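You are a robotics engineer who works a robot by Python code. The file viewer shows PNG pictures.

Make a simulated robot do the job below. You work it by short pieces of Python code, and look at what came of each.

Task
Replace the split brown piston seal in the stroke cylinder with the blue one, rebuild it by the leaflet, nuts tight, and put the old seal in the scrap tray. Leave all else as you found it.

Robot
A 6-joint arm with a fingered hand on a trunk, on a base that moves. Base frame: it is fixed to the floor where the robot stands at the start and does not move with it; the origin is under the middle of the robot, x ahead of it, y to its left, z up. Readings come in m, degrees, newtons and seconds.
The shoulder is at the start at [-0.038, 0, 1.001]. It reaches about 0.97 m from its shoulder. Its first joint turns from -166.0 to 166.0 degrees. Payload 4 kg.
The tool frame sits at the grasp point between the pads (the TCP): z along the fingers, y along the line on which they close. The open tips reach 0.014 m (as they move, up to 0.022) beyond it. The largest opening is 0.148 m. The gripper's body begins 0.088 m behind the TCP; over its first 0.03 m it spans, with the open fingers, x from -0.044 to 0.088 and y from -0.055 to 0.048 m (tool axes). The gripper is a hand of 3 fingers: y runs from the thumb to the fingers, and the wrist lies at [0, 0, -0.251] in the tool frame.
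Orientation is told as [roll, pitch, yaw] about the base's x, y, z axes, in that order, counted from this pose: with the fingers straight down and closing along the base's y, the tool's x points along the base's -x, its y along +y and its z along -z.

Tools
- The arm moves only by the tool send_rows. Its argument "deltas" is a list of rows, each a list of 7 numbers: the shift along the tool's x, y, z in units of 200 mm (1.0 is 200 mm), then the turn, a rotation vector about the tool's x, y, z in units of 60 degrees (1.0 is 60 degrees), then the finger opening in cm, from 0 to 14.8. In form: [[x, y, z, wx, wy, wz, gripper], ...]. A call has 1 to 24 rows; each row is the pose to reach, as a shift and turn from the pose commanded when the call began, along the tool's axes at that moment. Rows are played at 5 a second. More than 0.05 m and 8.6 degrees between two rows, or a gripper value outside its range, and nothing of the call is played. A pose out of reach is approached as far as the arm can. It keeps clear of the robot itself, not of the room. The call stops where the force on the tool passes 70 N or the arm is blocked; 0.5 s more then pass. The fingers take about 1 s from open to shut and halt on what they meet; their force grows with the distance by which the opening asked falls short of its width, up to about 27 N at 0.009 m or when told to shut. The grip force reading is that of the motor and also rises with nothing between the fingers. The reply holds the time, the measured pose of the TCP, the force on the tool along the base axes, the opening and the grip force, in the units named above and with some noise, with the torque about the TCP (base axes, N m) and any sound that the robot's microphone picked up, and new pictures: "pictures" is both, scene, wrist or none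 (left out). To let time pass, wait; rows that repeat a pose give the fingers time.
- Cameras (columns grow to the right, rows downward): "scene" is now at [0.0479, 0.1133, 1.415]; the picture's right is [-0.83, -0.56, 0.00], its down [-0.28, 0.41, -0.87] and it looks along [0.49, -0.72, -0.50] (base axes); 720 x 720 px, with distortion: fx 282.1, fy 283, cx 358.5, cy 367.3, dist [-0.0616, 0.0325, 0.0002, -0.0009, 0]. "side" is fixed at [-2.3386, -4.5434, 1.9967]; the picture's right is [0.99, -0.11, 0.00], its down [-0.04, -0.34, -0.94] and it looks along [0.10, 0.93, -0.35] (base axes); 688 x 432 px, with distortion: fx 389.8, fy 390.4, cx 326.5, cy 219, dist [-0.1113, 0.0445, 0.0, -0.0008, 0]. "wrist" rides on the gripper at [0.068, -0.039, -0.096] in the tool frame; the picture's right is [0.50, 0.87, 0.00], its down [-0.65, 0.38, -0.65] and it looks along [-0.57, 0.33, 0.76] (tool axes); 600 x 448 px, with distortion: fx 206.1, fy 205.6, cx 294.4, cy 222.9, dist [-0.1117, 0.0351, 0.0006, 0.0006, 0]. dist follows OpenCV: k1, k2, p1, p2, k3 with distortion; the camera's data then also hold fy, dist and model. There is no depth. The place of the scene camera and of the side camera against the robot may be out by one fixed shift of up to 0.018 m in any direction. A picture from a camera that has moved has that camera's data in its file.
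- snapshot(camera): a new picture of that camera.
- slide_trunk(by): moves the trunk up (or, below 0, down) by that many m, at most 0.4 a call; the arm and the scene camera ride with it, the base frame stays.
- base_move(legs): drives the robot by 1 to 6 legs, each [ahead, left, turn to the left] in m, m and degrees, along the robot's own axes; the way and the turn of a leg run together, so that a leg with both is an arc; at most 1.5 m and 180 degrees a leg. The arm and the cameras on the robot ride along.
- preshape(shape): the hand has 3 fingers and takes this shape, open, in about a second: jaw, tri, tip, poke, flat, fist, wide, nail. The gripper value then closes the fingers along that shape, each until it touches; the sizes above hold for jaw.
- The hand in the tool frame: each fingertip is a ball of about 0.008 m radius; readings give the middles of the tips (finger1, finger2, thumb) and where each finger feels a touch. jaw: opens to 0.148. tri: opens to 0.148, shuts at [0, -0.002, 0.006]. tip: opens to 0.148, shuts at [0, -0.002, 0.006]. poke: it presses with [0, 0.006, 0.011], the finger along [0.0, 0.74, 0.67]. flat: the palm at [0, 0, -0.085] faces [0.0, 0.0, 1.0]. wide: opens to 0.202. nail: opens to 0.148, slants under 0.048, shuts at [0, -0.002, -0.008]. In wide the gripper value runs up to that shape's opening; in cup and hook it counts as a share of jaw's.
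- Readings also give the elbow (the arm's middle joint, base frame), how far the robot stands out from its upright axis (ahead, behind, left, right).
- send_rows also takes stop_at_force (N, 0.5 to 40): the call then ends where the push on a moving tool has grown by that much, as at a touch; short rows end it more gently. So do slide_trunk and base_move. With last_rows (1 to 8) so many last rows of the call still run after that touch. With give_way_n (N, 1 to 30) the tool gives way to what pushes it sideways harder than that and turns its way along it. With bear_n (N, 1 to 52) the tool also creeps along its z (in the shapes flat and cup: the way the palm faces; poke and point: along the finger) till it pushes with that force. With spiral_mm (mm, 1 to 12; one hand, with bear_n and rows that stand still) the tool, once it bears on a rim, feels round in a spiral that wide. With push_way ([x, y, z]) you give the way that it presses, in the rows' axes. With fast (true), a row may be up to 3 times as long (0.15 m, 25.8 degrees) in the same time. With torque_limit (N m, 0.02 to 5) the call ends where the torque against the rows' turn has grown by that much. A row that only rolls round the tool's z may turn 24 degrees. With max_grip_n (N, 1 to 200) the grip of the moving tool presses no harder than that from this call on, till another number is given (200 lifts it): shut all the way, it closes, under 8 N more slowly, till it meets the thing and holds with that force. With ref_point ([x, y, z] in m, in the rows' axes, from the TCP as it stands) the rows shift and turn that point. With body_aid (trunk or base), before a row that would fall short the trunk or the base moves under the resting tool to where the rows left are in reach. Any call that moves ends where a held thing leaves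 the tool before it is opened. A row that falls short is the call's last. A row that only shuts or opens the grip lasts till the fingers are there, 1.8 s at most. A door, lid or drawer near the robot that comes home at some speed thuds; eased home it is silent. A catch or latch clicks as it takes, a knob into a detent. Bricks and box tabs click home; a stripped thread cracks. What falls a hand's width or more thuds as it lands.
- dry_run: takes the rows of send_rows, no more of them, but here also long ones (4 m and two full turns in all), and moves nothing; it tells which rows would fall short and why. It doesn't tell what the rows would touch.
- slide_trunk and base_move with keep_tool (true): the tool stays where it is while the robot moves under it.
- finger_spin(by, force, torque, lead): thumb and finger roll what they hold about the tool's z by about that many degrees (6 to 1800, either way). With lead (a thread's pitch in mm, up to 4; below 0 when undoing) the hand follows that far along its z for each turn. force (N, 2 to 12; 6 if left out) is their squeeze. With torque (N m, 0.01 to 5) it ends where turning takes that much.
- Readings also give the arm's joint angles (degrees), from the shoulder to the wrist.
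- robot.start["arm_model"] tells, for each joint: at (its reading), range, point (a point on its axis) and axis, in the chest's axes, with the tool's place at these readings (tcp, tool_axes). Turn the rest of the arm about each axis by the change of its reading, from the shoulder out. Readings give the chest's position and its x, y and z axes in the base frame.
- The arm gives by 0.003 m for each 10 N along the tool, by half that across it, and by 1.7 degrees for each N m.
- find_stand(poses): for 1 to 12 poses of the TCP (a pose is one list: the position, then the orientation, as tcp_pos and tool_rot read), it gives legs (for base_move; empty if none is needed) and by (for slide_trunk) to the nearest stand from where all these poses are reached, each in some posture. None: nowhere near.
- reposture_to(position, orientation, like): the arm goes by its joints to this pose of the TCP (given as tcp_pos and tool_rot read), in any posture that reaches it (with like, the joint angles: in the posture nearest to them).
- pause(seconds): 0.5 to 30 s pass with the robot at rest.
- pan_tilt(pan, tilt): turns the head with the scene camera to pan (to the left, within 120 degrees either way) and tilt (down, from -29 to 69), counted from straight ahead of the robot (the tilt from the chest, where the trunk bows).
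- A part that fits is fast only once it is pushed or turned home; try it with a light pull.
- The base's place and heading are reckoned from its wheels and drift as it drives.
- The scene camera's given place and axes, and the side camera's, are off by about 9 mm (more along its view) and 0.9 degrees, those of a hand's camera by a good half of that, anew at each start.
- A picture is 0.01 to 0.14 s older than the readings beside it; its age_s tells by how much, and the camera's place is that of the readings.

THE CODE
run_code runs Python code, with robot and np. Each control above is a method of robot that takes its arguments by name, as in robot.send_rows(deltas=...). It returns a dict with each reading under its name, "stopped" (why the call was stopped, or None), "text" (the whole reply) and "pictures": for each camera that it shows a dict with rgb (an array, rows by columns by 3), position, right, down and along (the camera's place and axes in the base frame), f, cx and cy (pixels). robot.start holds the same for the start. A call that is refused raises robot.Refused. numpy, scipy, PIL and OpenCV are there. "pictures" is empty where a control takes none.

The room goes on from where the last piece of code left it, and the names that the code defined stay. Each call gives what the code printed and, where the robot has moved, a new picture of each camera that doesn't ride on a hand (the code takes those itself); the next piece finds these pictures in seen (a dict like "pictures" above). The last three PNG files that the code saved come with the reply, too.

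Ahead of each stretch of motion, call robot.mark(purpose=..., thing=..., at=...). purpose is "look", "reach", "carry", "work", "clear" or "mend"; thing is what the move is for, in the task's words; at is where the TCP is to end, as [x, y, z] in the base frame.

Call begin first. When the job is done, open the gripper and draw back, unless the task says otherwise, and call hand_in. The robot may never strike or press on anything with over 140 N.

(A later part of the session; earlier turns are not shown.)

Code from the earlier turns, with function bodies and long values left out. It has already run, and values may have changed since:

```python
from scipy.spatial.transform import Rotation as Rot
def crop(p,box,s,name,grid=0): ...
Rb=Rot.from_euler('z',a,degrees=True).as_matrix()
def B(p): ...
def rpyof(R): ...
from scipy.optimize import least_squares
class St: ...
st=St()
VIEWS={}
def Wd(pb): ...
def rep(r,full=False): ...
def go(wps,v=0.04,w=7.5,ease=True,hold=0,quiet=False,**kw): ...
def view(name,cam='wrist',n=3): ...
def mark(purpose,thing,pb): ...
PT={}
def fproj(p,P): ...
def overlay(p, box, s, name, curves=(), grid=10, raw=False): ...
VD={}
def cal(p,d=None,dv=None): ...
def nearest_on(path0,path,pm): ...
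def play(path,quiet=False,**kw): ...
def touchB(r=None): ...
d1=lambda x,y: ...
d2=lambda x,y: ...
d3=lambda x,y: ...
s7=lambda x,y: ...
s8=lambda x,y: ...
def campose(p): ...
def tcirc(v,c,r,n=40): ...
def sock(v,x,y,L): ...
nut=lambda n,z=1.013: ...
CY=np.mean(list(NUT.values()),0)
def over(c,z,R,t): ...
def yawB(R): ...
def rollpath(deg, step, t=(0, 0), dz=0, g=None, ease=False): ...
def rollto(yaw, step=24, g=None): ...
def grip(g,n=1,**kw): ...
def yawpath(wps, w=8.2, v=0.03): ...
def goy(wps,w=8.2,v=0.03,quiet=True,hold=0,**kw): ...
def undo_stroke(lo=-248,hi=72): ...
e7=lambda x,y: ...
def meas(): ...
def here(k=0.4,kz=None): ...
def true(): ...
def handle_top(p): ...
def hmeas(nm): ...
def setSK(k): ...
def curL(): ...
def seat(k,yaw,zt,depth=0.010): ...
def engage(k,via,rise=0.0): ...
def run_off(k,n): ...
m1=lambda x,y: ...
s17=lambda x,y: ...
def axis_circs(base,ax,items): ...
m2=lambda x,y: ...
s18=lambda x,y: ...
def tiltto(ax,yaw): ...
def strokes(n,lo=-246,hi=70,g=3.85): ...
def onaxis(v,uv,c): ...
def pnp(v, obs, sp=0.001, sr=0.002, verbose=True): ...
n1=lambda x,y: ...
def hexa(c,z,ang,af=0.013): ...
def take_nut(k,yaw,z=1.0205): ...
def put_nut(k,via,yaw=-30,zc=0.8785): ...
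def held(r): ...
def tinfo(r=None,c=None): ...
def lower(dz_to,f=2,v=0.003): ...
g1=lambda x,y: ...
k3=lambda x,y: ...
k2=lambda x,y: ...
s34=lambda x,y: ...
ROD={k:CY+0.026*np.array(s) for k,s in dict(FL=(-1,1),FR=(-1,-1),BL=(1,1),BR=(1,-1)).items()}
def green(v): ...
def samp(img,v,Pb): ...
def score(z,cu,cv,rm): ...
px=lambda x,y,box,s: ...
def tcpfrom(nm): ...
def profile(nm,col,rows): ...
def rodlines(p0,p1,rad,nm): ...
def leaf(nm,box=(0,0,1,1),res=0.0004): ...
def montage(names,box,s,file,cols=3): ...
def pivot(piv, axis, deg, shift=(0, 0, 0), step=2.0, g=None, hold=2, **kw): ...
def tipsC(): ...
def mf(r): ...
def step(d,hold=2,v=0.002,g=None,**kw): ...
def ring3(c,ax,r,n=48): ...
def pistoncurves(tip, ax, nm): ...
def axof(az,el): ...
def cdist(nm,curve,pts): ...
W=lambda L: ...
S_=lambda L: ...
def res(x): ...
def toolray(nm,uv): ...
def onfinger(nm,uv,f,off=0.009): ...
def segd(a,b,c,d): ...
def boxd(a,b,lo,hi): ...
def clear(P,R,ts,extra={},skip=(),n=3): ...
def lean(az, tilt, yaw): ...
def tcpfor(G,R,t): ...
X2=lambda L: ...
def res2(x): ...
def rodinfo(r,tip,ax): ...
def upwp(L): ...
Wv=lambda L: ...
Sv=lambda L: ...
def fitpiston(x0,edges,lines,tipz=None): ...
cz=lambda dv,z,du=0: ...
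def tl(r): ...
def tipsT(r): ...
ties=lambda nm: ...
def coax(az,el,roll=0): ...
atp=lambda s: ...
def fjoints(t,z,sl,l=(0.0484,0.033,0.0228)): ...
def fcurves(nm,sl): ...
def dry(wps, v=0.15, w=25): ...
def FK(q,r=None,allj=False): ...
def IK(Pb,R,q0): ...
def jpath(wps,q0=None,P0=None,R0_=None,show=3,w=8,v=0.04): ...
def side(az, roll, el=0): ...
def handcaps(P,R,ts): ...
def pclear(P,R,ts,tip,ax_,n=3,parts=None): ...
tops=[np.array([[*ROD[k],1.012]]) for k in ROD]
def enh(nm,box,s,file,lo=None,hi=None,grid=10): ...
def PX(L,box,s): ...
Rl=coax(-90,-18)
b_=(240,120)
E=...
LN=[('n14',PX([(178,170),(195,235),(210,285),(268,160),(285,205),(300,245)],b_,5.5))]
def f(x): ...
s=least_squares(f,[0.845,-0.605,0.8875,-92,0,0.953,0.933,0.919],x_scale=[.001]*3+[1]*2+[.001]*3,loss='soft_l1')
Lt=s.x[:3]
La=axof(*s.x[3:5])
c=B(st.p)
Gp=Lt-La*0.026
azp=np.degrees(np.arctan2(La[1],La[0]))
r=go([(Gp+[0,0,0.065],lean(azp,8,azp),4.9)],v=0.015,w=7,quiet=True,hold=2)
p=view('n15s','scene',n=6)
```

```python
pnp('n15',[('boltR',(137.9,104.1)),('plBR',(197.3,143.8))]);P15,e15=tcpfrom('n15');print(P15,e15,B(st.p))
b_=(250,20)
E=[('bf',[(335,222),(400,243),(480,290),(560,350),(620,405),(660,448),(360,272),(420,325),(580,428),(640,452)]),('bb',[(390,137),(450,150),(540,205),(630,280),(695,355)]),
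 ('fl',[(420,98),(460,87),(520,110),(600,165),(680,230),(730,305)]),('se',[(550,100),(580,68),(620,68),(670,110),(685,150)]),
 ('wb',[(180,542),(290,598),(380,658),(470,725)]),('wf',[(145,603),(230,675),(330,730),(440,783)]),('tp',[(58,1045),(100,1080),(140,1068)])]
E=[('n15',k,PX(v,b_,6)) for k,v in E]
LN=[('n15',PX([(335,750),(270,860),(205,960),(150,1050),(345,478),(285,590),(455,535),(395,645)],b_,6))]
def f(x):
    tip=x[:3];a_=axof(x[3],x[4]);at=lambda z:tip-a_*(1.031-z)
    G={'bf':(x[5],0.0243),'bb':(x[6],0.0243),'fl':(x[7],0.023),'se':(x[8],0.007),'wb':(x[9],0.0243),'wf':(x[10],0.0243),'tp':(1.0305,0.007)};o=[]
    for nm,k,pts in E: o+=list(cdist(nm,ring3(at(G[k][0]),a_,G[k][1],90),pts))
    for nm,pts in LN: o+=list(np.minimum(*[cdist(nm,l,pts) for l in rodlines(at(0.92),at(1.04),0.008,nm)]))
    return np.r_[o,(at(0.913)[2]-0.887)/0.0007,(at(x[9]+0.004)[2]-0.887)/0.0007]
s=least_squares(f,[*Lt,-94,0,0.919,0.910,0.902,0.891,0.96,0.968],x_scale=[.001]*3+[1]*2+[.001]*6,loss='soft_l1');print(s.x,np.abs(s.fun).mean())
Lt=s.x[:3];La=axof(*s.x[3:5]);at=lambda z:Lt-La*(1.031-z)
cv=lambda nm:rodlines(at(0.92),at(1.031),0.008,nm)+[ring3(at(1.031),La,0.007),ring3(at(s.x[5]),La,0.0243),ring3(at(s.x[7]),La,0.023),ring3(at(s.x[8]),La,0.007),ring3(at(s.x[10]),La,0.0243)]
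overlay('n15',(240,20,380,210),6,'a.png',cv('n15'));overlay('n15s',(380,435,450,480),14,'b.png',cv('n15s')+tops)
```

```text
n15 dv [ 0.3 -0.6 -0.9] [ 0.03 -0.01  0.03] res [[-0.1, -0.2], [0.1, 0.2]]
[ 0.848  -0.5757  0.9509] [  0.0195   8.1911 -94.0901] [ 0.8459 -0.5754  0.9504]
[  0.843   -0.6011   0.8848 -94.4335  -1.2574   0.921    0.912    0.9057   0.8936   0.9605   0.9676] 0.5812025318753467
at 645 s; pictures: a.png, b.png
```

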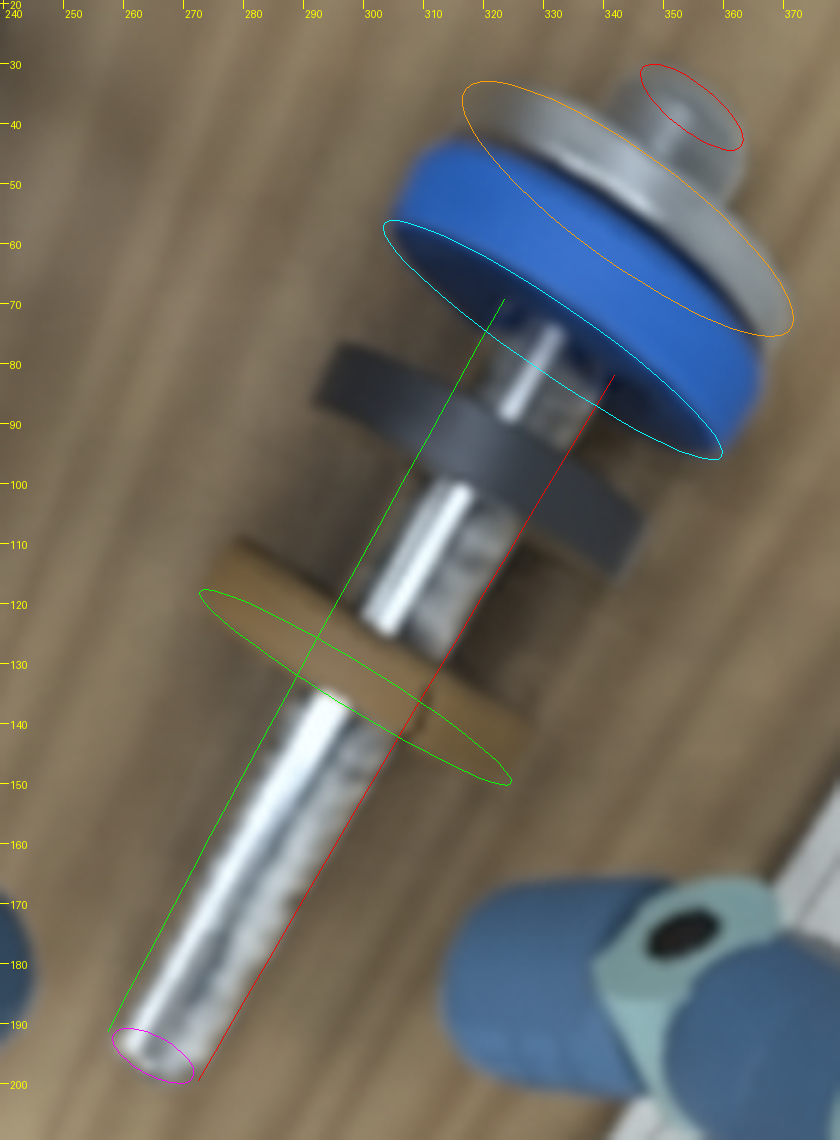

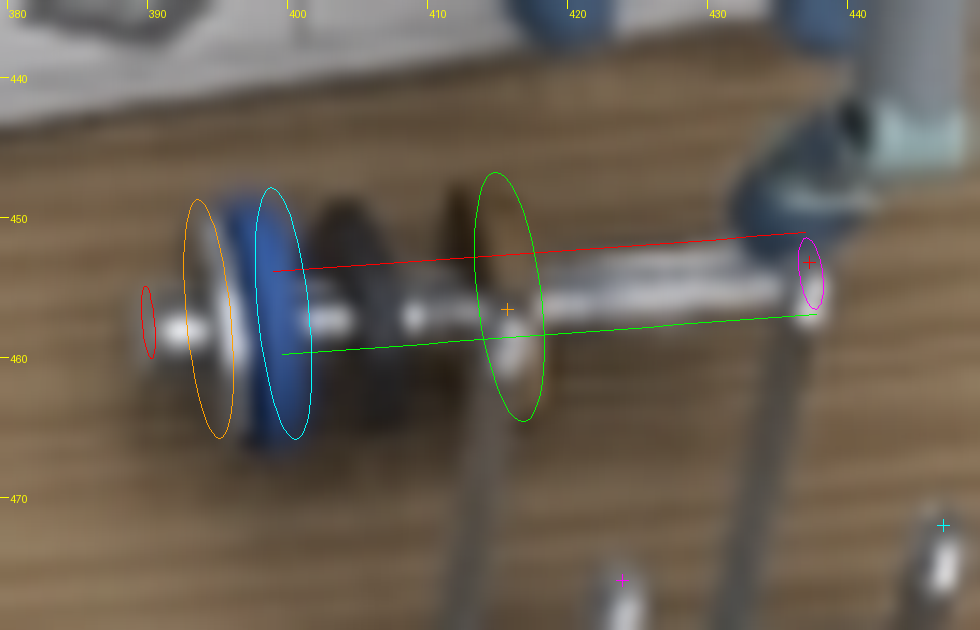

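```python
SHP='tip';OFF=np.array([0.0018,-0.0003,0.0005]);azp=-94.4
Rp=lean(azp,7,azp);GP=np.array([0,-0.008,0.003]);Gp=at(1.007)+[0,0,0.0005];Pp=tcpfor(Gp,Rp,GP)-OFF
mark('reach','piston',Pp)
r=go([(Pp+[0,0,0.025],Rp,4.1),(Pp,Rp,4.0)],v=0.008,quiet=True,hold=1,stop_at_force=3);rep(r,True);rodinfo(r,Lt,La)
if not r['stopped']:
    r=grip(0,4,max_grip_n=22);rep(r,True);rodinfo(r,Lt,La)
p=view('n16',n=8);crop(p,(200,20,440,280),4,'a.png',20)
```

```text
t 647.9 tcpB [ 0.8507 -0.5766  0.888 ] rotB [ -0.2   7.1 -94.7] F_B [ 0.6  0.2 -0.2] T_B [-0.03  0.03  0.02] w 0.0405 ff 0.0 stop None
   | fingertips: [[0.0235, 0.0141, 0.0063], [-0.0243, 0.0141, 0.0056], [0.0002, -0.0283, 0.0055]]
   | joint angles: [9.7, 43.2, 0.0, 76.0, 10.6, 54.0, -11.8]
   | joints allow a turn about the tool's z of: [180.0, -160.0]
  along 0.0487 rad 0.0211 [ 0.021  -0.0016 -0.0005] touch None
  along 0.0011 rad 0.0214 [ 0.0208 -0.0015 -0.0047] touch None
  along 0.0256 rad 0.0215 [-0.0213  0.0017 -0.0019] touch None
t 649.8 tcpB [ 0.8507 -0.5766  0.8877] rotB [ -0.2   7.1 -94.7] F_B [ 0.2  0.2 -0.8] T_B [-0.03  0.01  0.01] w 0.0177 ff 22.0 stop None
   | mean force: [0.07, 0.08, 0.13]
   | fingertips: [[0.0062, 0.0047, 0.0034], [-0.0048, 0.0054, 0.0043], [-0.0002, -0.0198, 0.0059]]
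   | touch: [[0.0033, 0.0019, 0.0028], [-0.0028, 0.0021, 0.0033], [-0.0003, -0.0154, 0.0046]]
   | joint angles: [9.7, 43.2, 0.0, 76.0, 10.6, 54.0, -11.8]
   | joints allow a turn about the tool's z of: [180.0, -160.0]
  along 0.0313 rad 0.0116 [ 0.0116 -0.0009  0.0003] touch [-0.003  -0.0027  0.0002]
  along 0.0204 rad 0.0124 [ 0.0123 -0.0009 -0.0017] touch [-0.0031  0.0021  0.0013]
  along 0.0252 rad 0.0132 [-0.0129  0.0011 -0.0027] touch [ 0.0044 -0.0006  0.0013]
at 650 s; pictures: scene, side, a.png
```

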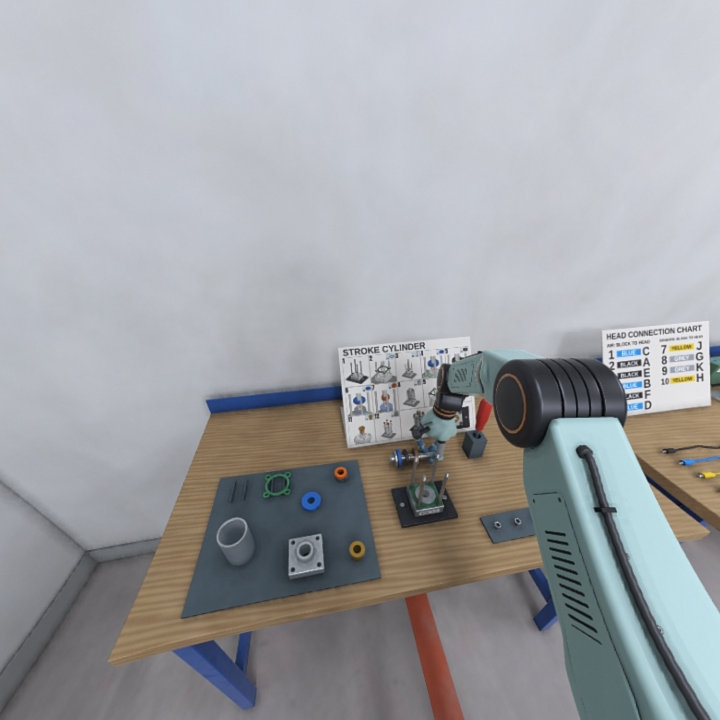

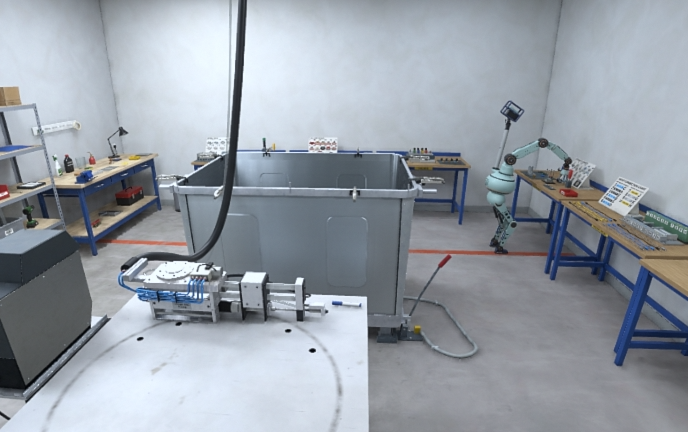

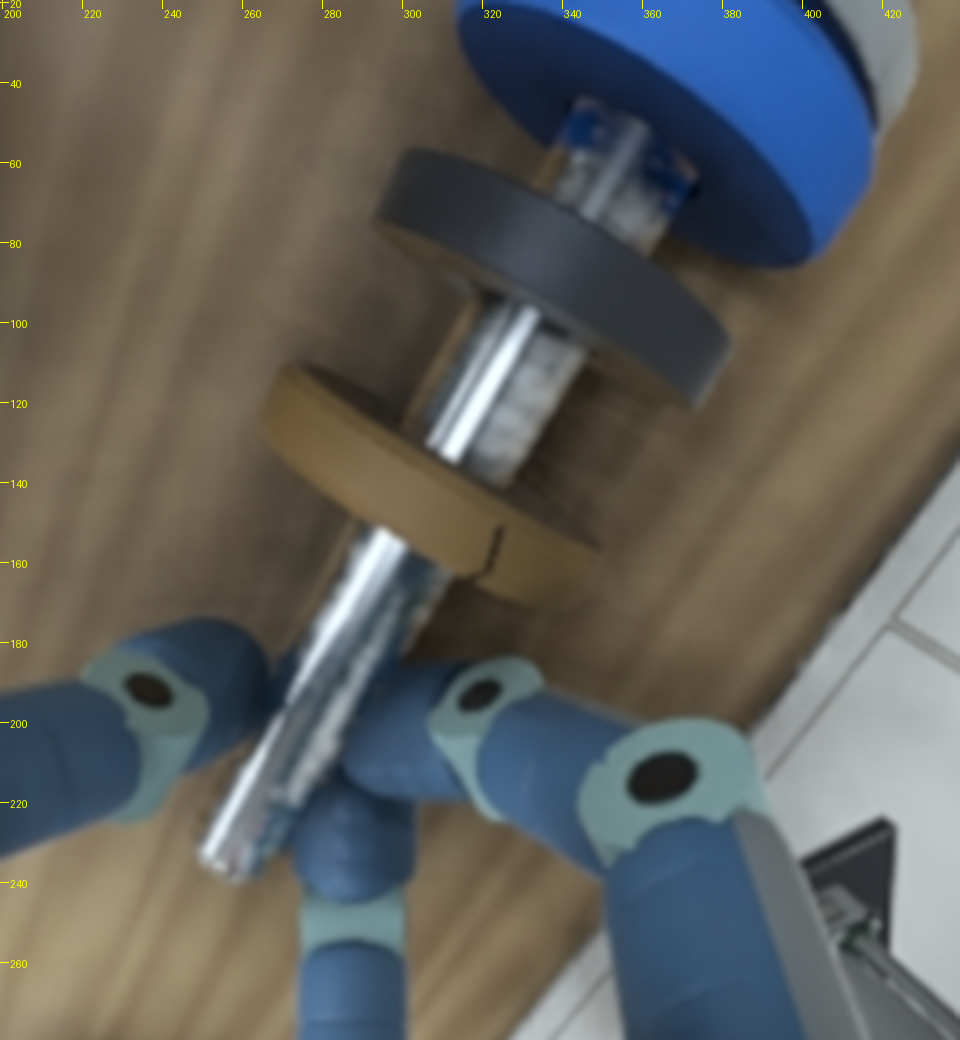

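```python
def erect(tip,a,P,R,el1,step=5.0):
    F=[(0.9125,0.0243),(0.905,0.023),(0.896,0.008),(0.893,0.0068)]
    h=np.array([a[0],a[1],0]);h/=np.linalg.norm(h);k=np.cross(h,[0,0,1.]);out=[];el=np.degrees(np.arcsin(a[2]));P=np.array(P);Rr=Rb.T@R;tip=tip.copy();a=a.copy();nx=el+step/2
    while el<el1-1e-6:
        dn=np.cross(a,k);dn=dn if dn[2]<0 else -dn
        C=[tip-a*(1.031-s_)+dn*r_ for s_,r_ in F];c=min(C,key=lambda x:x[2]);d=min(0.5,el1-el)
        D=Rot.from_rotvec(k*np.radians(d)).as_matrix();tip=c+D@(tip-c);P=c+D@(P-c);a=D@a;Rr=D@Rr;el+=d
        if el>=nx or el>=el1-1e-6: out.append((P.copy(),Rb@Rr,tip.copy(),a.copy()));nx=el+(step if el1-el>1.6*step else step/2)
    return out
ER=erect(Lt,La,B(st.p)+OFF,st.R,80)
for P,R,t,a in ER[::3]+ER[-1:]: print(P.round(4),'el %.0f'%np.degrees(np.arcsin(a[2])),clear(P,R,(0.009,0.009,0.02),n=2))
jpath([(ER[8][0],ER[8][1]),(ER[-1][0],ER[-1][1])])
GT_tip=(Rb.T@st.R).T@(Lt-B(st.p)-OFF);GT_ax=(Rb.T@st.R).T@La;print(GT_tip,GT_ax,len(ER))
mark('carry','piston',[*CY,1.007])
r=play([(Wd(P-OFF),R,0) for P,R,t,a in ER]+[(Wd(ER[-1][0]-OFF),ER[-1][1],0)],quiet=True);rep(r,True)
p=view('n17',n=8);crop(p,(200,0,440,280),4,'a.png',20)
```

```text
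[ 0.8529 -0.577   0.893 ] el 1 [(0.0149, 'f2dist', 'bench'), (0.0156, 'thdist', 'bench')]
[ 0.8537 -0.566   0.9172] el 16 [(0.0384, 'f1dist', 'bench'), (0.0398, 'thdist', 'bench')]
[ 0.8551 -0.549   0.9388] el 31 [(0.0461, 'thprox', 'BR'), (0.0562, 'thprox', 'BL')]
[ 0.8568 -0.5269  0.9553] el 46 [(0.0476, 'thprox', 'BL'), (0.0613, 'thprox', 'BR')]
[ 0.8588 -0.5012  0.9682] el 61 [(0.0544, 'thprox', 'BL'), (0.0617, 'cam', 'bumper')]
[ 0.861  -0.4725  0.9765] el 76 [(0.0292, 'cam', 'bumper'), (0.0564, 'f1prox', 'leaflet')]
[ 0.8616 -0.465   0.9774] el 80 [(0.0209, 'cam', 'bumper'), (0.0516, 'cam', 'mat')]
[ 0.856 -0.535  0.95 ] n 6 q [-11.  44.   0.  70. -38.  72.  32.] step 10 over 0 err 0.0 elbow [ 0.56 -0.45  1.31] wrist [ 0.87 -0.39  1.15]
[ 0.862 -0.465  0.977] n 5 q [-24.  67.   0.  44. -65. 107.  37.] step 7 over 0 err 0.0 elbow [ 0.59 -0.36  1.18] wrist [ 0.88 -0.22  1.05]
[-0.0239 -0.008   0.0011] [-0.995  -0.0006 -0.1001] 18
t 653.8 tcpB [ 0.8612 -0.464   0.9757] rotB [ -0.4 -74.2 -94.5] F_B [-0.7  0.1 -3.6] T_B [-0.   -0.04 -0.01] w 0.0176 ff 21.4 stop None
   | fingertips: [[0.0054, 0.0028, 0.0029], [-0.0055, 0.0031, 0.0043], [0.0003, -0.0222, 0.0069]]
   | touch: [[0.0039, 0.0002, 0.0041], [-0.0036, 0.0004, 0.0027], [0.0006, -0.0175, 0.0042]]
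   | joint angles: [-23.9, 66.9, 0.0, 43.6, -64.6, 107.0, 36.8]
   | joints allow a turn about the tool's z of: [130.0, -210.0]
at 654 s; pictures: scene, side, a.png
```

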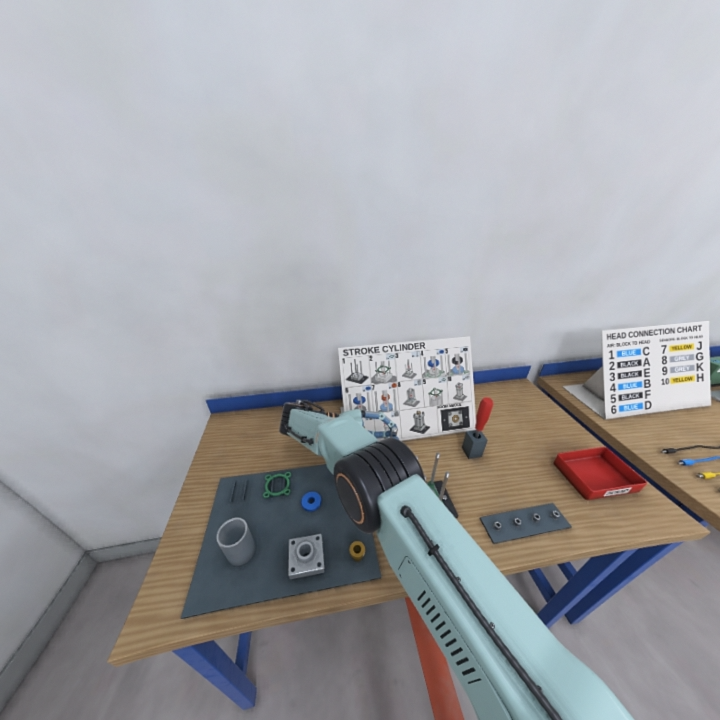

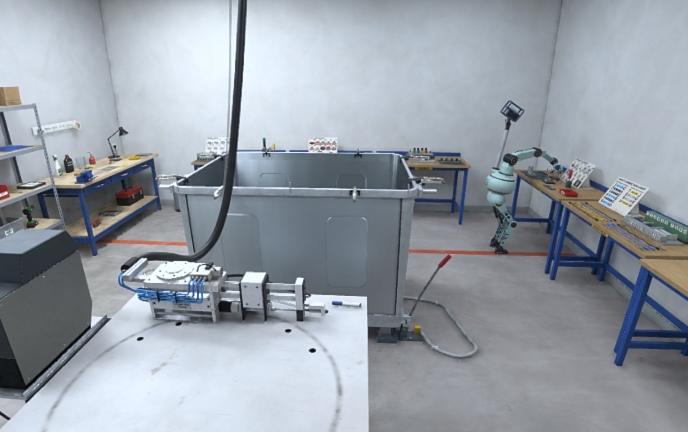

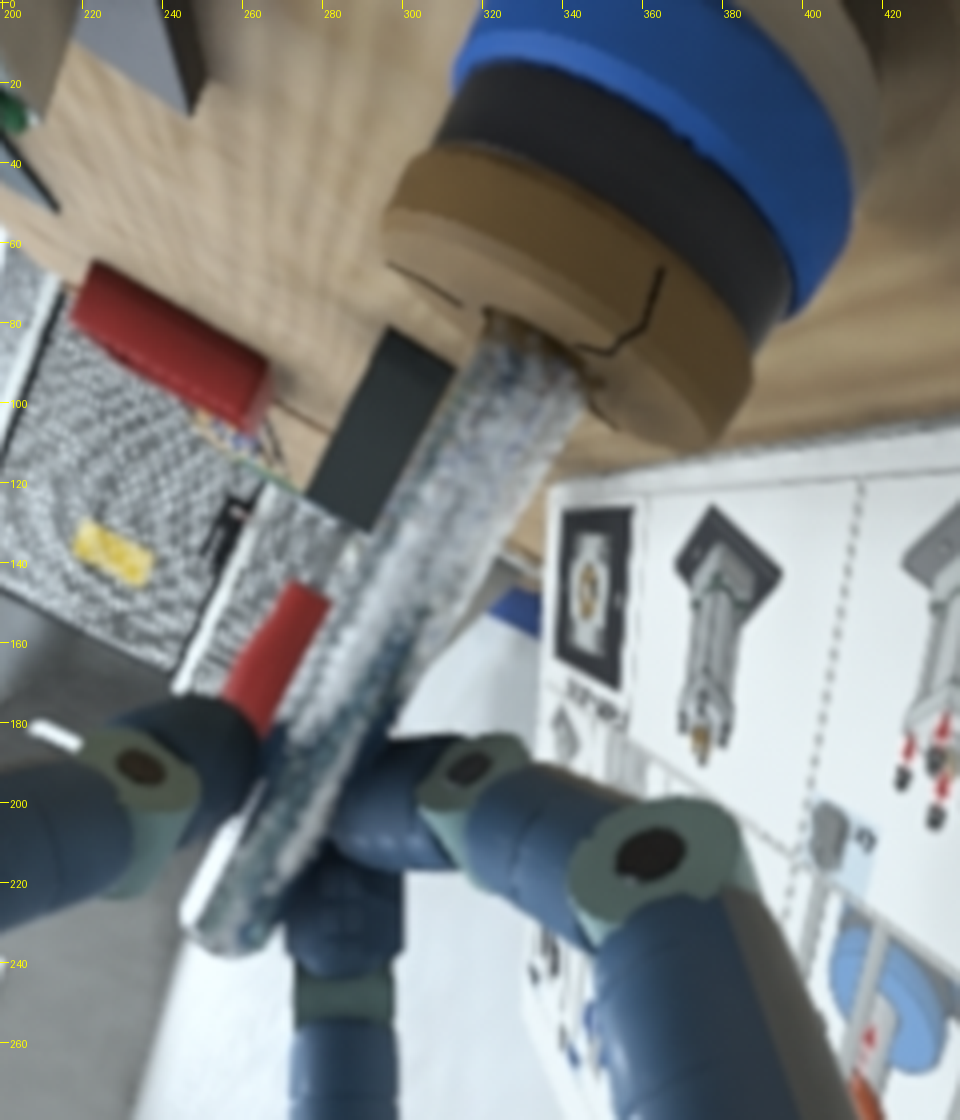

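```python
def fitgrip(nm,E,LN,tip0,a0,s0=(0.935,0.927)):
    e1=np.cross(a0,[1.,0,0]);e1/=np.linalg.norm(e1);e2=np.cross(a0,e1)
    def f(x):
        tip=x[:3];a_=a0+x[3]*e1+x[4]*e2;a_/=np.linalg.norm(a_);at=lambda z:tip-a_*(1.031-z)
        G={'wf':(x[5],0.0243),'wb':(x[6],0.0243),'tp':(1.0305,0.007)};o=[]
        for k,pts in E: o+=list(cdist(nm,ring3(at(G[k][0]),a_,G[k][1],90),pts))
        o+=list(np.minimum(*[cdist(nm,l,LN) for l in rodlines(at(0.92),at(1.04),0.008,nm)]))
        P,R=tcpfrom(nm)[0],Rb.T@campose(nm)[1];g=R.T@(at(1.007)-P)
        return np.r_[o,(x[5]-s0[0])/0.002,(g[2]-0.0035)/0.0015,(g[1]-YG)/0.001]
    s=least_squares(f,[*tip0,0,0,*s0],x_scale=[.001]*3+[.01]*2+[.001]*2,loss='soft_l1');a_=a0+s.x[3]*e1+s.x[4]*e2;a_/=np.linalg.norm(a_);print(s.x,np.abs(s.fun).mean(),a_);return s.x[:3],a_
b_=(200,0);YG=-0.0092
E=[('wf',PX([(385,225),(420,208),(500,228),(600,290),(680,365),(715,425),(385,255),(420,295),(640,435),(690,450)],b_,4)),('wb',PX([(420,155),(470,143),(560,175),(650,235),(720,305),(752,370)],b_,4)),('tp',PX([(183,915),(200,945),(240,955),(265,940)],b_,4))]
LN=PX([(480,330),(400,480),(330,610),(280,715),(585,410),(510,540),(440,650),(395,730)],b_,4)
P17=tcpfrom('n17')[0];R17=Rb.T@campose('n17')[1]
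Ut,Ua=fitgrip('n17',E,LN,P17+R17@GT_tip,R17@GT_ax)
GT_tip=R17.T@(Ut-P17);GT_ax=R17.T@Ua;print(GT_tip,GT_ax)
overlay('n17',(200,0,440,280),4,'a.png',pistoncurves(Ut,Ua,'n17')[:6])
def upright(az):
    # hand pointing toward az, holding the rod plumb
    R=Rb.T@lean(az+180,84,az);a=R@GT_ax;k=np.cross(a,[0,0,1.]);return Rb@Rot.from_rotvec(k/np.linalg.norm(k)*np.arcsin(np.linalg.norm(k))).as_matrix()@R
for az in (-35,-45,-55,-65):
    R=upright(az);P=tcpfor([*CY,1.029],R,GT_tip);print(az,P.round(4),rpyof(Rb.T@R).round(1),clear(P,R,(0.008,0.008,0.022),n=3),clear(P,R,(0.024,0.024,0.03),n=3))
```

```text
[ 0.8533 -0.4663  0.9996  0.1488 -0.0013  0.935   0.9282] 0.49920338175136736 [-0.0121 -0.0295  0.9995]
[-0.0216 -0.0095 -0.0043] [-0.9695 -0.011  -0.245 ]
-35 [ 0.7259 -0.5061  1.0069] [ -2.6 -75.8 -32.5] [(0.0016, 'thmid', 'FR'), (0.0042, 'f1mid', 'FL'), (0.0103, 'f2dist', 'BL')] [(-0.0045, 'thdist', 'FR'), (0.0041, 'f1dist', 'BL'), (0.0095, 'f1mid', 'FL')]
-45 [ 0.7273 -0.507   1.0069] [ -2.6 -75.8 -42.5] [(0.0061, 'thdist', 'FR'), (0.0097, 'f1dist', 'BL'), (0.0103, 'f1mid', 'FL')] [(-0.0009, 'thdist', 'FR'), (0.0029, 'f1dist', 'BL'), (0.012, 'f2dist', 'BL')]
-55 [ 0.7285 -0.5081  1.0069] [ -2.6 -75.8 -52.5] [(0.0076, 'f1dist', 'BL'), (0.0088, 'thdist', 'FR'), (0.0103, 'f2dist', 'BL')] [(0.0008, 'f1dist', 'BL'), (0.0018, 'thdist', 'FR'), (0.0143, 'f2dist', 'BL')]
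-65 [ 0.7295 -0.5094  1.0069] [ -2.6 -75.8 -62.5] [(0.0036, 'f1mid', 'BL'), (0.007, 'thmid', 'FL'), (0.0098, 'f2mid', 'BL')] [(-0.0023, 'f1dist', 'BL'), (0.0034, 'thdist', 'FR'), (0.0128, 'thmid', 'FL')]
at 654 s; pictures: a.png
```

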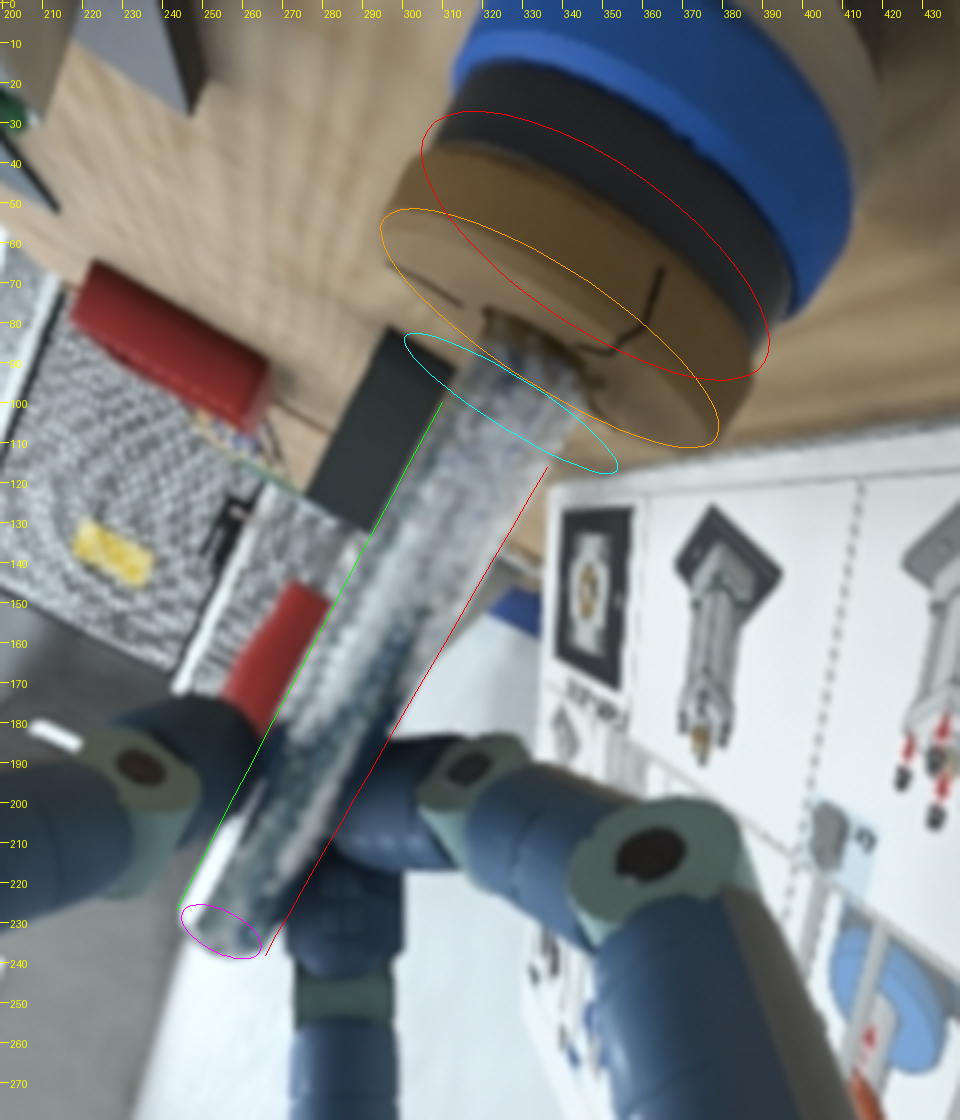

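```python
Ru=upright(-53);Pu=tcpfor([*CY,1.029],Ru,GT_tip);OFF=np.array([0.001,0,0.0008])
c=B(st.p)
wp=[(c+[-0.002,-0.002,0.03],upright(-93),0),([0.845,-0.47,1.10],upright(-85),0),([0.80,-0.487,1.145],upright(-72),0),(Pu-OFF+[0,0,0.14],Ru,0)]
jpath([(w[0],w[1]) for w in wp]+[(Pu,Ru)])
r=go(wp,v=0.014,w=4,quiet=True,hold=1);rep(r,True)
p=view('n18',n=8);crop(p,(180,0,480,280),3.6,'a.png',20)
p=view('n18s','scene',n=6);crop(p,(370,350,490,530),6,'b.png',10)
```

```text
[ 0.858 -0.467  1.007] n 1 q [-24.  62.   0.  50. -66. 106.  37.] step 6 over 0 err 0.0 elbow [ 0.58 -0.36  1.21] wrist [ 0.87 -0.22  1.07]
[ 0.845 -0.47   1.1  ] n 3 q [-26.  46.   0.  67. -70. 101.  36.] step 7 over 0 err 0.0 elbow [ 0.54 -0.37  1.31] wrist [ 0.82 -0.23  1.16]
[ 0.8   -0.487  1.145] n 2 q [-29.  28.   0.  94. -76.  91.  41.] step 15 over 0 err 0.0 elbow [ 0.47 -0.4   1.4 ] wrist [ 0.73 -0.26  1.21]
[ 0.727 -0.508  1.146] n 3 q [-31.  10.   0. 126. -89.  78.  51.] step 12 over 0 err 0.0 elbow [ 0.38 -0.45  1.46] wrist [ 0.58 -0.31  1.21]
[ 0.728 -0.508  1.007] n 4 q [-29.  29.   0. 127. -95.  78.  73.] step 6 over 0 err 0.0 elbow [ 0.48 -0.4   1.39] wrist [ 0.58 -0.31  1.07]
t 658.4 tcpB [ 0.729  -0.507   1.1456] rotB [ -2.7 -75.6 -50.5] F_B [ 0.4 -0.2 -3. ] T_B [ 0.04 -0.01  0.  ] w 0.0173 ff 21.6 stop None
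   | fingertips: [[0.0054, 0.0028, 0.0029], [-0.0049, 0.0034, 0.0035], [0.0003, -0.0222, 0.0069]]
   | touch: [[0.0048, 0.0, 0.0042], [-0.004, 0.0005, 0.0033], [-0.0004, -0.0171, 0.0049]]
   | joint angles: [-30.9, 9.9, 0.0, 125.3, -88.7, 78.1, 50.4]
   | joints allow a turn about the tool's z of: [120.0, -220.0]
at 658 s; pictures: scene, side, a.png, b.png
```

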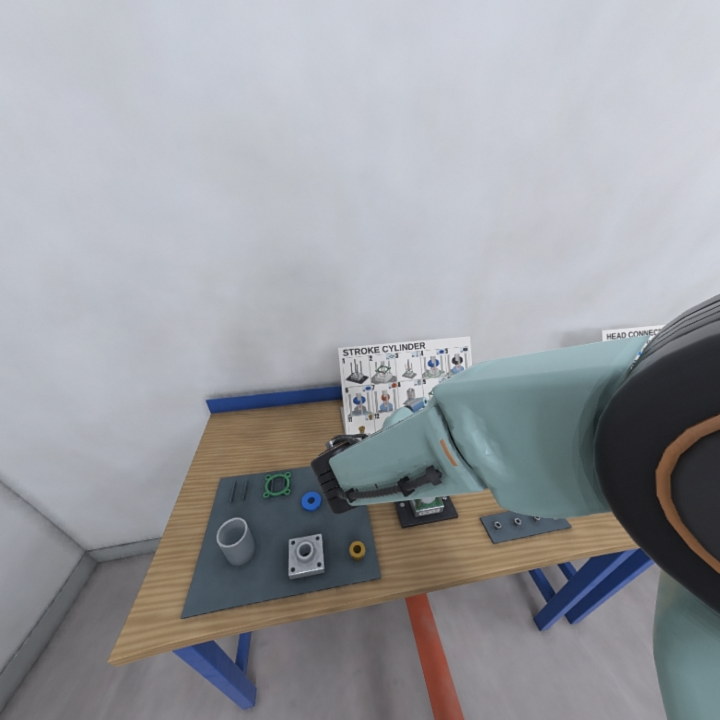

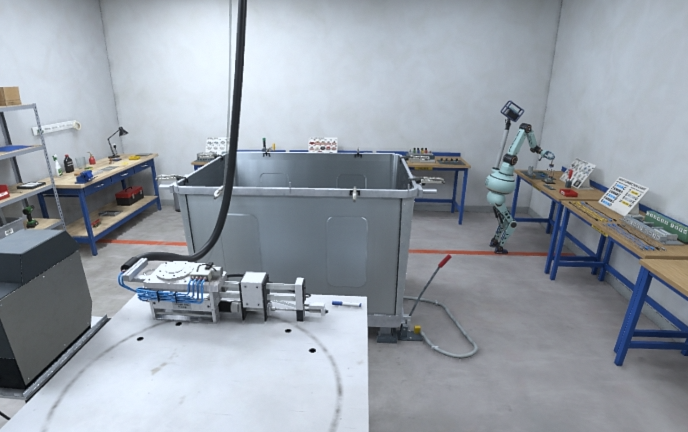

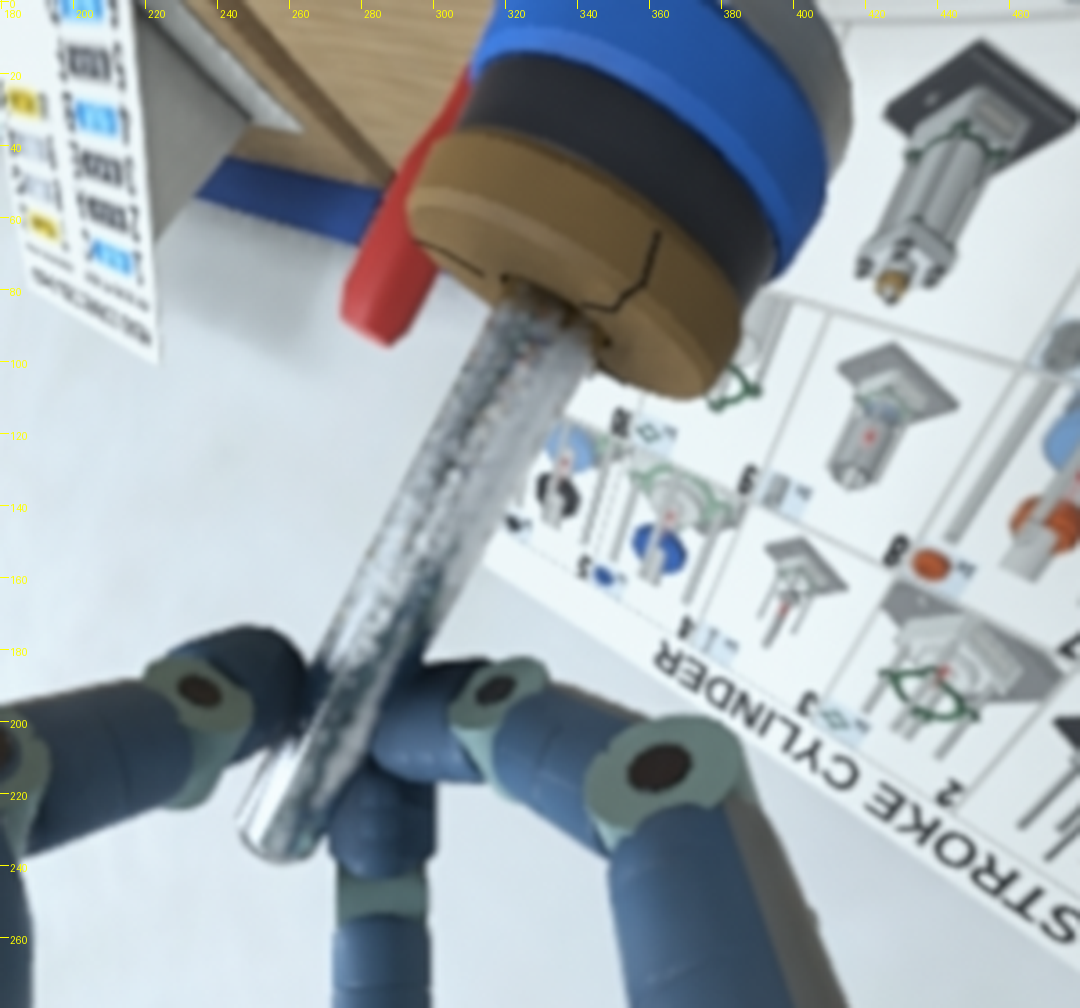

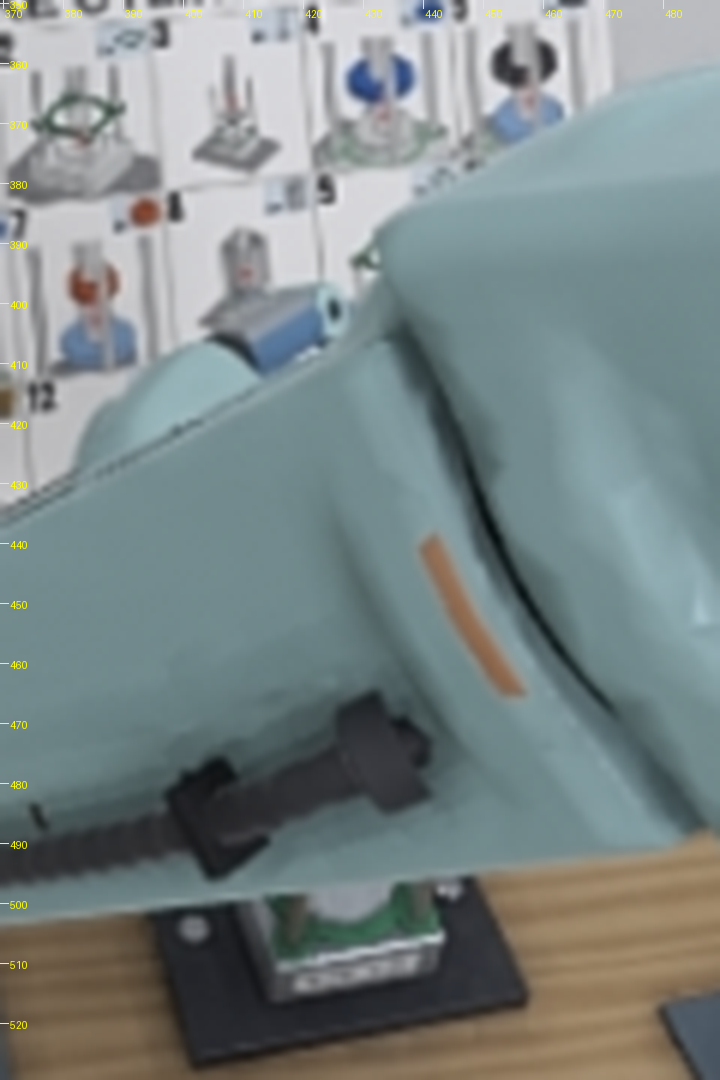

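```python
b_=(180,0)
E=[('wf',PX([(408,205),(440,187),(520,208),(610,265),(680,330),(712,378),(412,228),(445,268),(640,390),(690,398)],b_,3.6)),('wb',PX([(440,140),(485,126),(570,153),(650,208),(715,270),(743,330)],b_,3.6)),('tp',PX([(237,822),(255,852),(290,862),(315,848)],b_,3.6))]
LN=PX([(497,305),(420,450),(360,565),(318,655),(595,370),(530,485),(470,585),(428,655)],b_,3.6)
P18=tcpfrom('n18')[0];R18=Rb.T@campose('n18')[1]
Ut,Ua=fitgrip('n18',E,LN,P18+R18@GT_tip,R18@GT_ax)
GT_tip=R18.T@(Ut-P18);GT_ax=R18.T@Ua;print(GT_tip,GT_ax,'stub',Ut-Ua*0.138,'tcp',P18,B(st.p))
Ru=upright(-53);Pu=tcpfor([*CY,1.029],Ru,GT_tip);OFF=0.5*(P18-B(st.p))+0.5*np.array([0.001,0,0.0008]);print(OFF,Pu)
r=go([(Pu-OFF+[0,0,0.115],Ru,0),(Pu-OFF+[0,0,0.07],Ru,0)],v=0.012,quiet=True,stop_at_force=3);rep(r)
if not r['stopped']: r=go([(Pu-OFF+[0,0,0.019],Ru,0)],v=0.008,quiet=True,stop_at_force=3,hold=1);rep(r,True)
p=view('n19',n=8);crop(p,(180,0,480,280),3.6,'a.png',20)
p=view('n19s','scene',n=6);crop(p,(370,430,490,530),9,'b.png',10)
```

```text
[ 0.723  -0.5143  1.1701  0.0121 -0.0079  0.9353  0.9283] 0.5862301442667852 [0.0119 0.0112 0.9999]
[-0.0214 -0.0091 -0.0047] [-0.9683  0.0026 -0.2498] stub [ 0.7214 -0.5158  1.0321] tcp [ 0.7296 -0.5084  1.148 ] [ 0.7272 -0.5079  1.1461]
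[ 0.0017 -0.0002  0.0014] [ 0.7283 -0.5082  1.0071]
t 661.5 tcpB [ 0.728  -0.5072  1.0748] rotB [  0.2 -75.6 -53.4] F_B [-0.3  0.  -3.2] T_B [ 0.01 -0.02  0.  ] w 0.0173 ff 21.9 stop None
   | touch: [[0.0051, 0.0004, 0.0042], [-0.0042, 0.0006, 0.0033], [-0.0004, -0.0172, 0.0057]]
   | joints allow a turn about the tool's z of: [110.0, -230.0]
t 664.1 tcpB [ 0.7285 -0.507   1.0245] rotB [  0.2 -75.6 -53.5] F_B [-0.2  0.5 -2.7] T_B [ 0.05 -0.01 -0.05] w 0.0173 ff 22.1 stop None
   | fingertips: [[0.0054, 0.0028, 0.0029], [-0.0049, 0.0034, 0.0035], [0.0003, -0.0222, 0.0069]]
   | touch: [[0.0045, -0.0004, 0.0037], [-0.0034, -0.0002, 0.0033], [-0.0004, -0.0172, 0.005]]
   | joint angles: [-29.8, 26.5, 0.0, 127.7, -93.9, 77.8, 70.6]
   | joints allow a turn about the tool's z of: [100.0, -240.0]
at 664 s; pictures: scene, side, a.png, b.png
```

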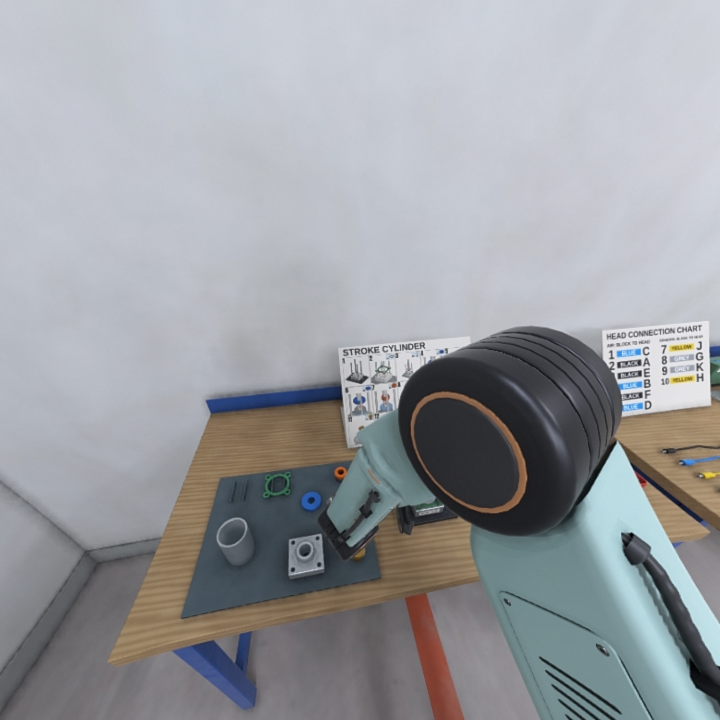

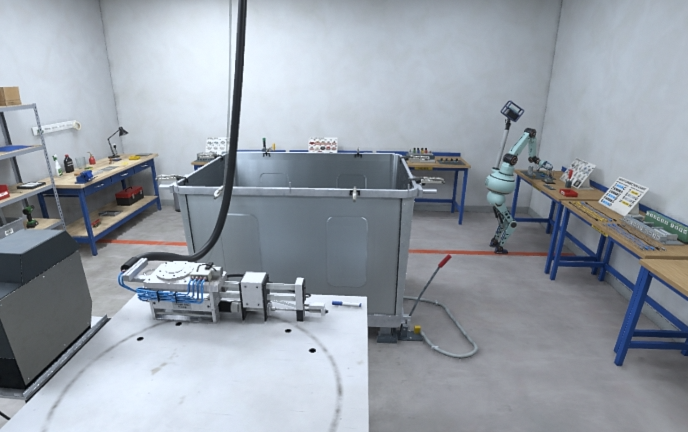

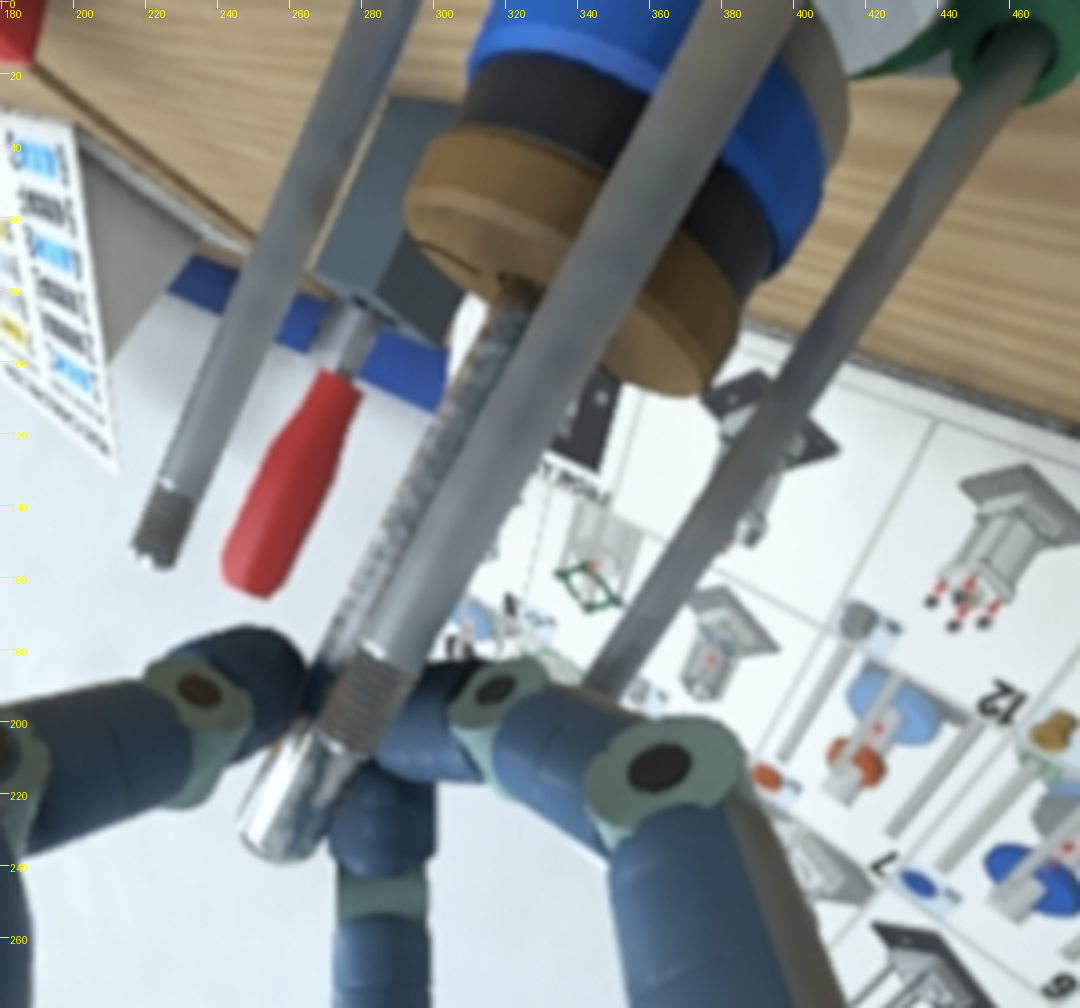

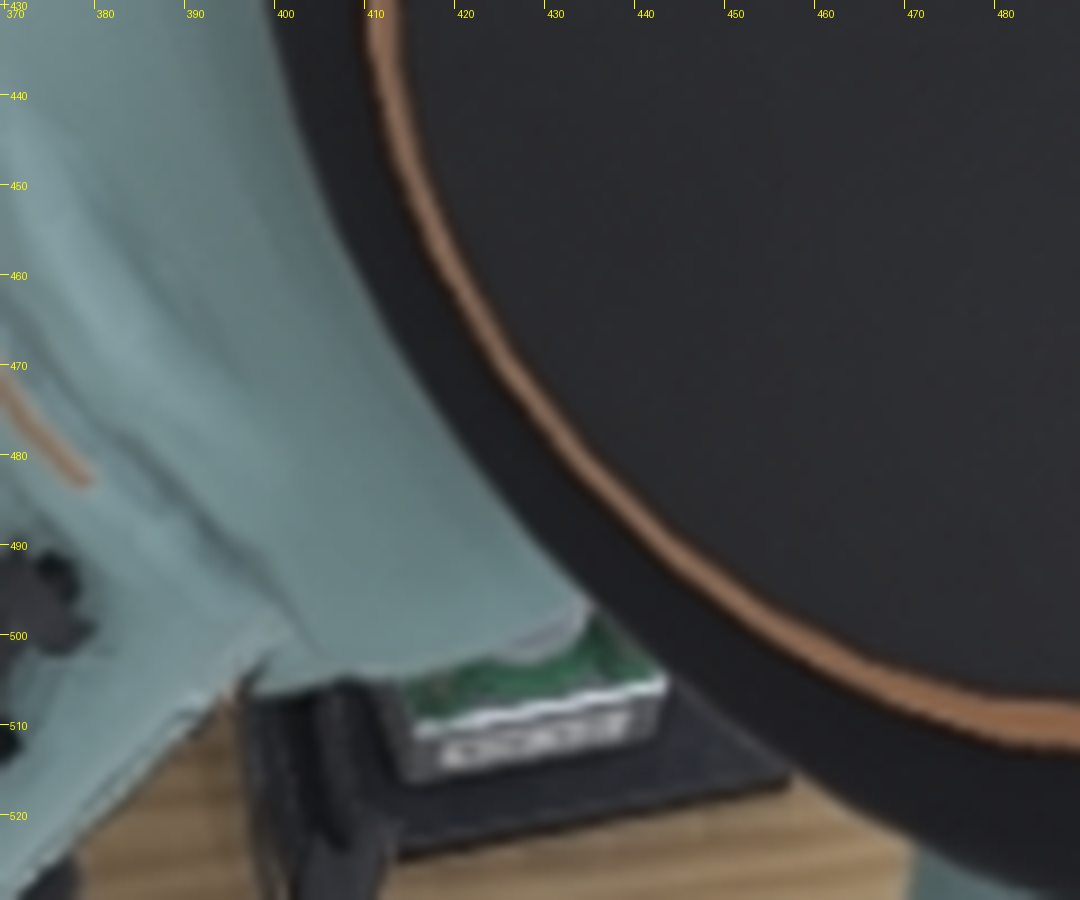

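```python
b_=(180,0)
TL={'FR':PX([(355,0),(420,0),(268,215),(322,230),(165,470),(205,490)],b_,3.6),'FL':PX([(700,0),(795,20),(560,270),(640,300),(370,630),(425,660)],b_,3.6),'BL':PX([(965,100),(1020,105),(800,345),(845,360),(610,650),(645,665)],b_,3.6)}
def pnplines(nm,TL,pts=(),sp=0.0015,sr=0.003):
    def f(x):
        VD[nm]=x;o=[]
        for k,q in TL.items(): o+=list(np.minimum(*[cdist(nm,l,q) for l in rodlines(np.array([*ROD[k],0.89]),np.array([*ROD[k],1.02]),0.004,nm)])/0.5)
        for P,uv in pts: o+=list((fproj(cal(nm),Wd(P)[None])[0]-uv)/0.7)
        return np.r_[o,x[:3]/sp,x[3:]/sr]
    s=least_squares(f,np.zeros(6)+1e-5,x_scale=0.001,loss='soft_l1');VD[nm]=s.x;print('dv',(s.x[:3]*1000).round(1),np.degrees(s.x[3:]).round(2),'res',np.abs(s.fun[:-6]).mean())
pnplines('n19',TL,[([*ROD['FR'],1.012],PX([(153,555)],b_,3.6)[0])])
P19=tcpfrom('n19')[0];R19=Rb.T@campose('n19')[1];e19=tcpfrom('n19')[1];print(P19,e19,B(st.p))
t_=P19+R19@GT_tip;a_=R19@GT_ax;print('tip',t_,'stub',t_-a_*0.138,'CY',CY)
overlay('n19',(180,0,480,280),3.6,'a.png',pistoncurves(t_,a_,'n19')[:6]+[l for k in ROD for l in rodlines(np.array([*ROD[k],0.9]),np.array([*ROD[k],1.012]),0.004,'n19')])
```

```text
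dv [1.2 1.5 0.2] [-0.04  0.02  0.07] res 2.2248370316365116
[ 0.7285 -0.5079  1.0264] [  0.1455 -75.569  -53.3673] [ 0.7266 -0.508   1.0247]
tip [ 0.7217 -0.5139  1.0483] stub [ 0.7214 -0.5142  0.9103] CY [ 0.7215 -0.5143]
at 664 s; pictures: a.png
```

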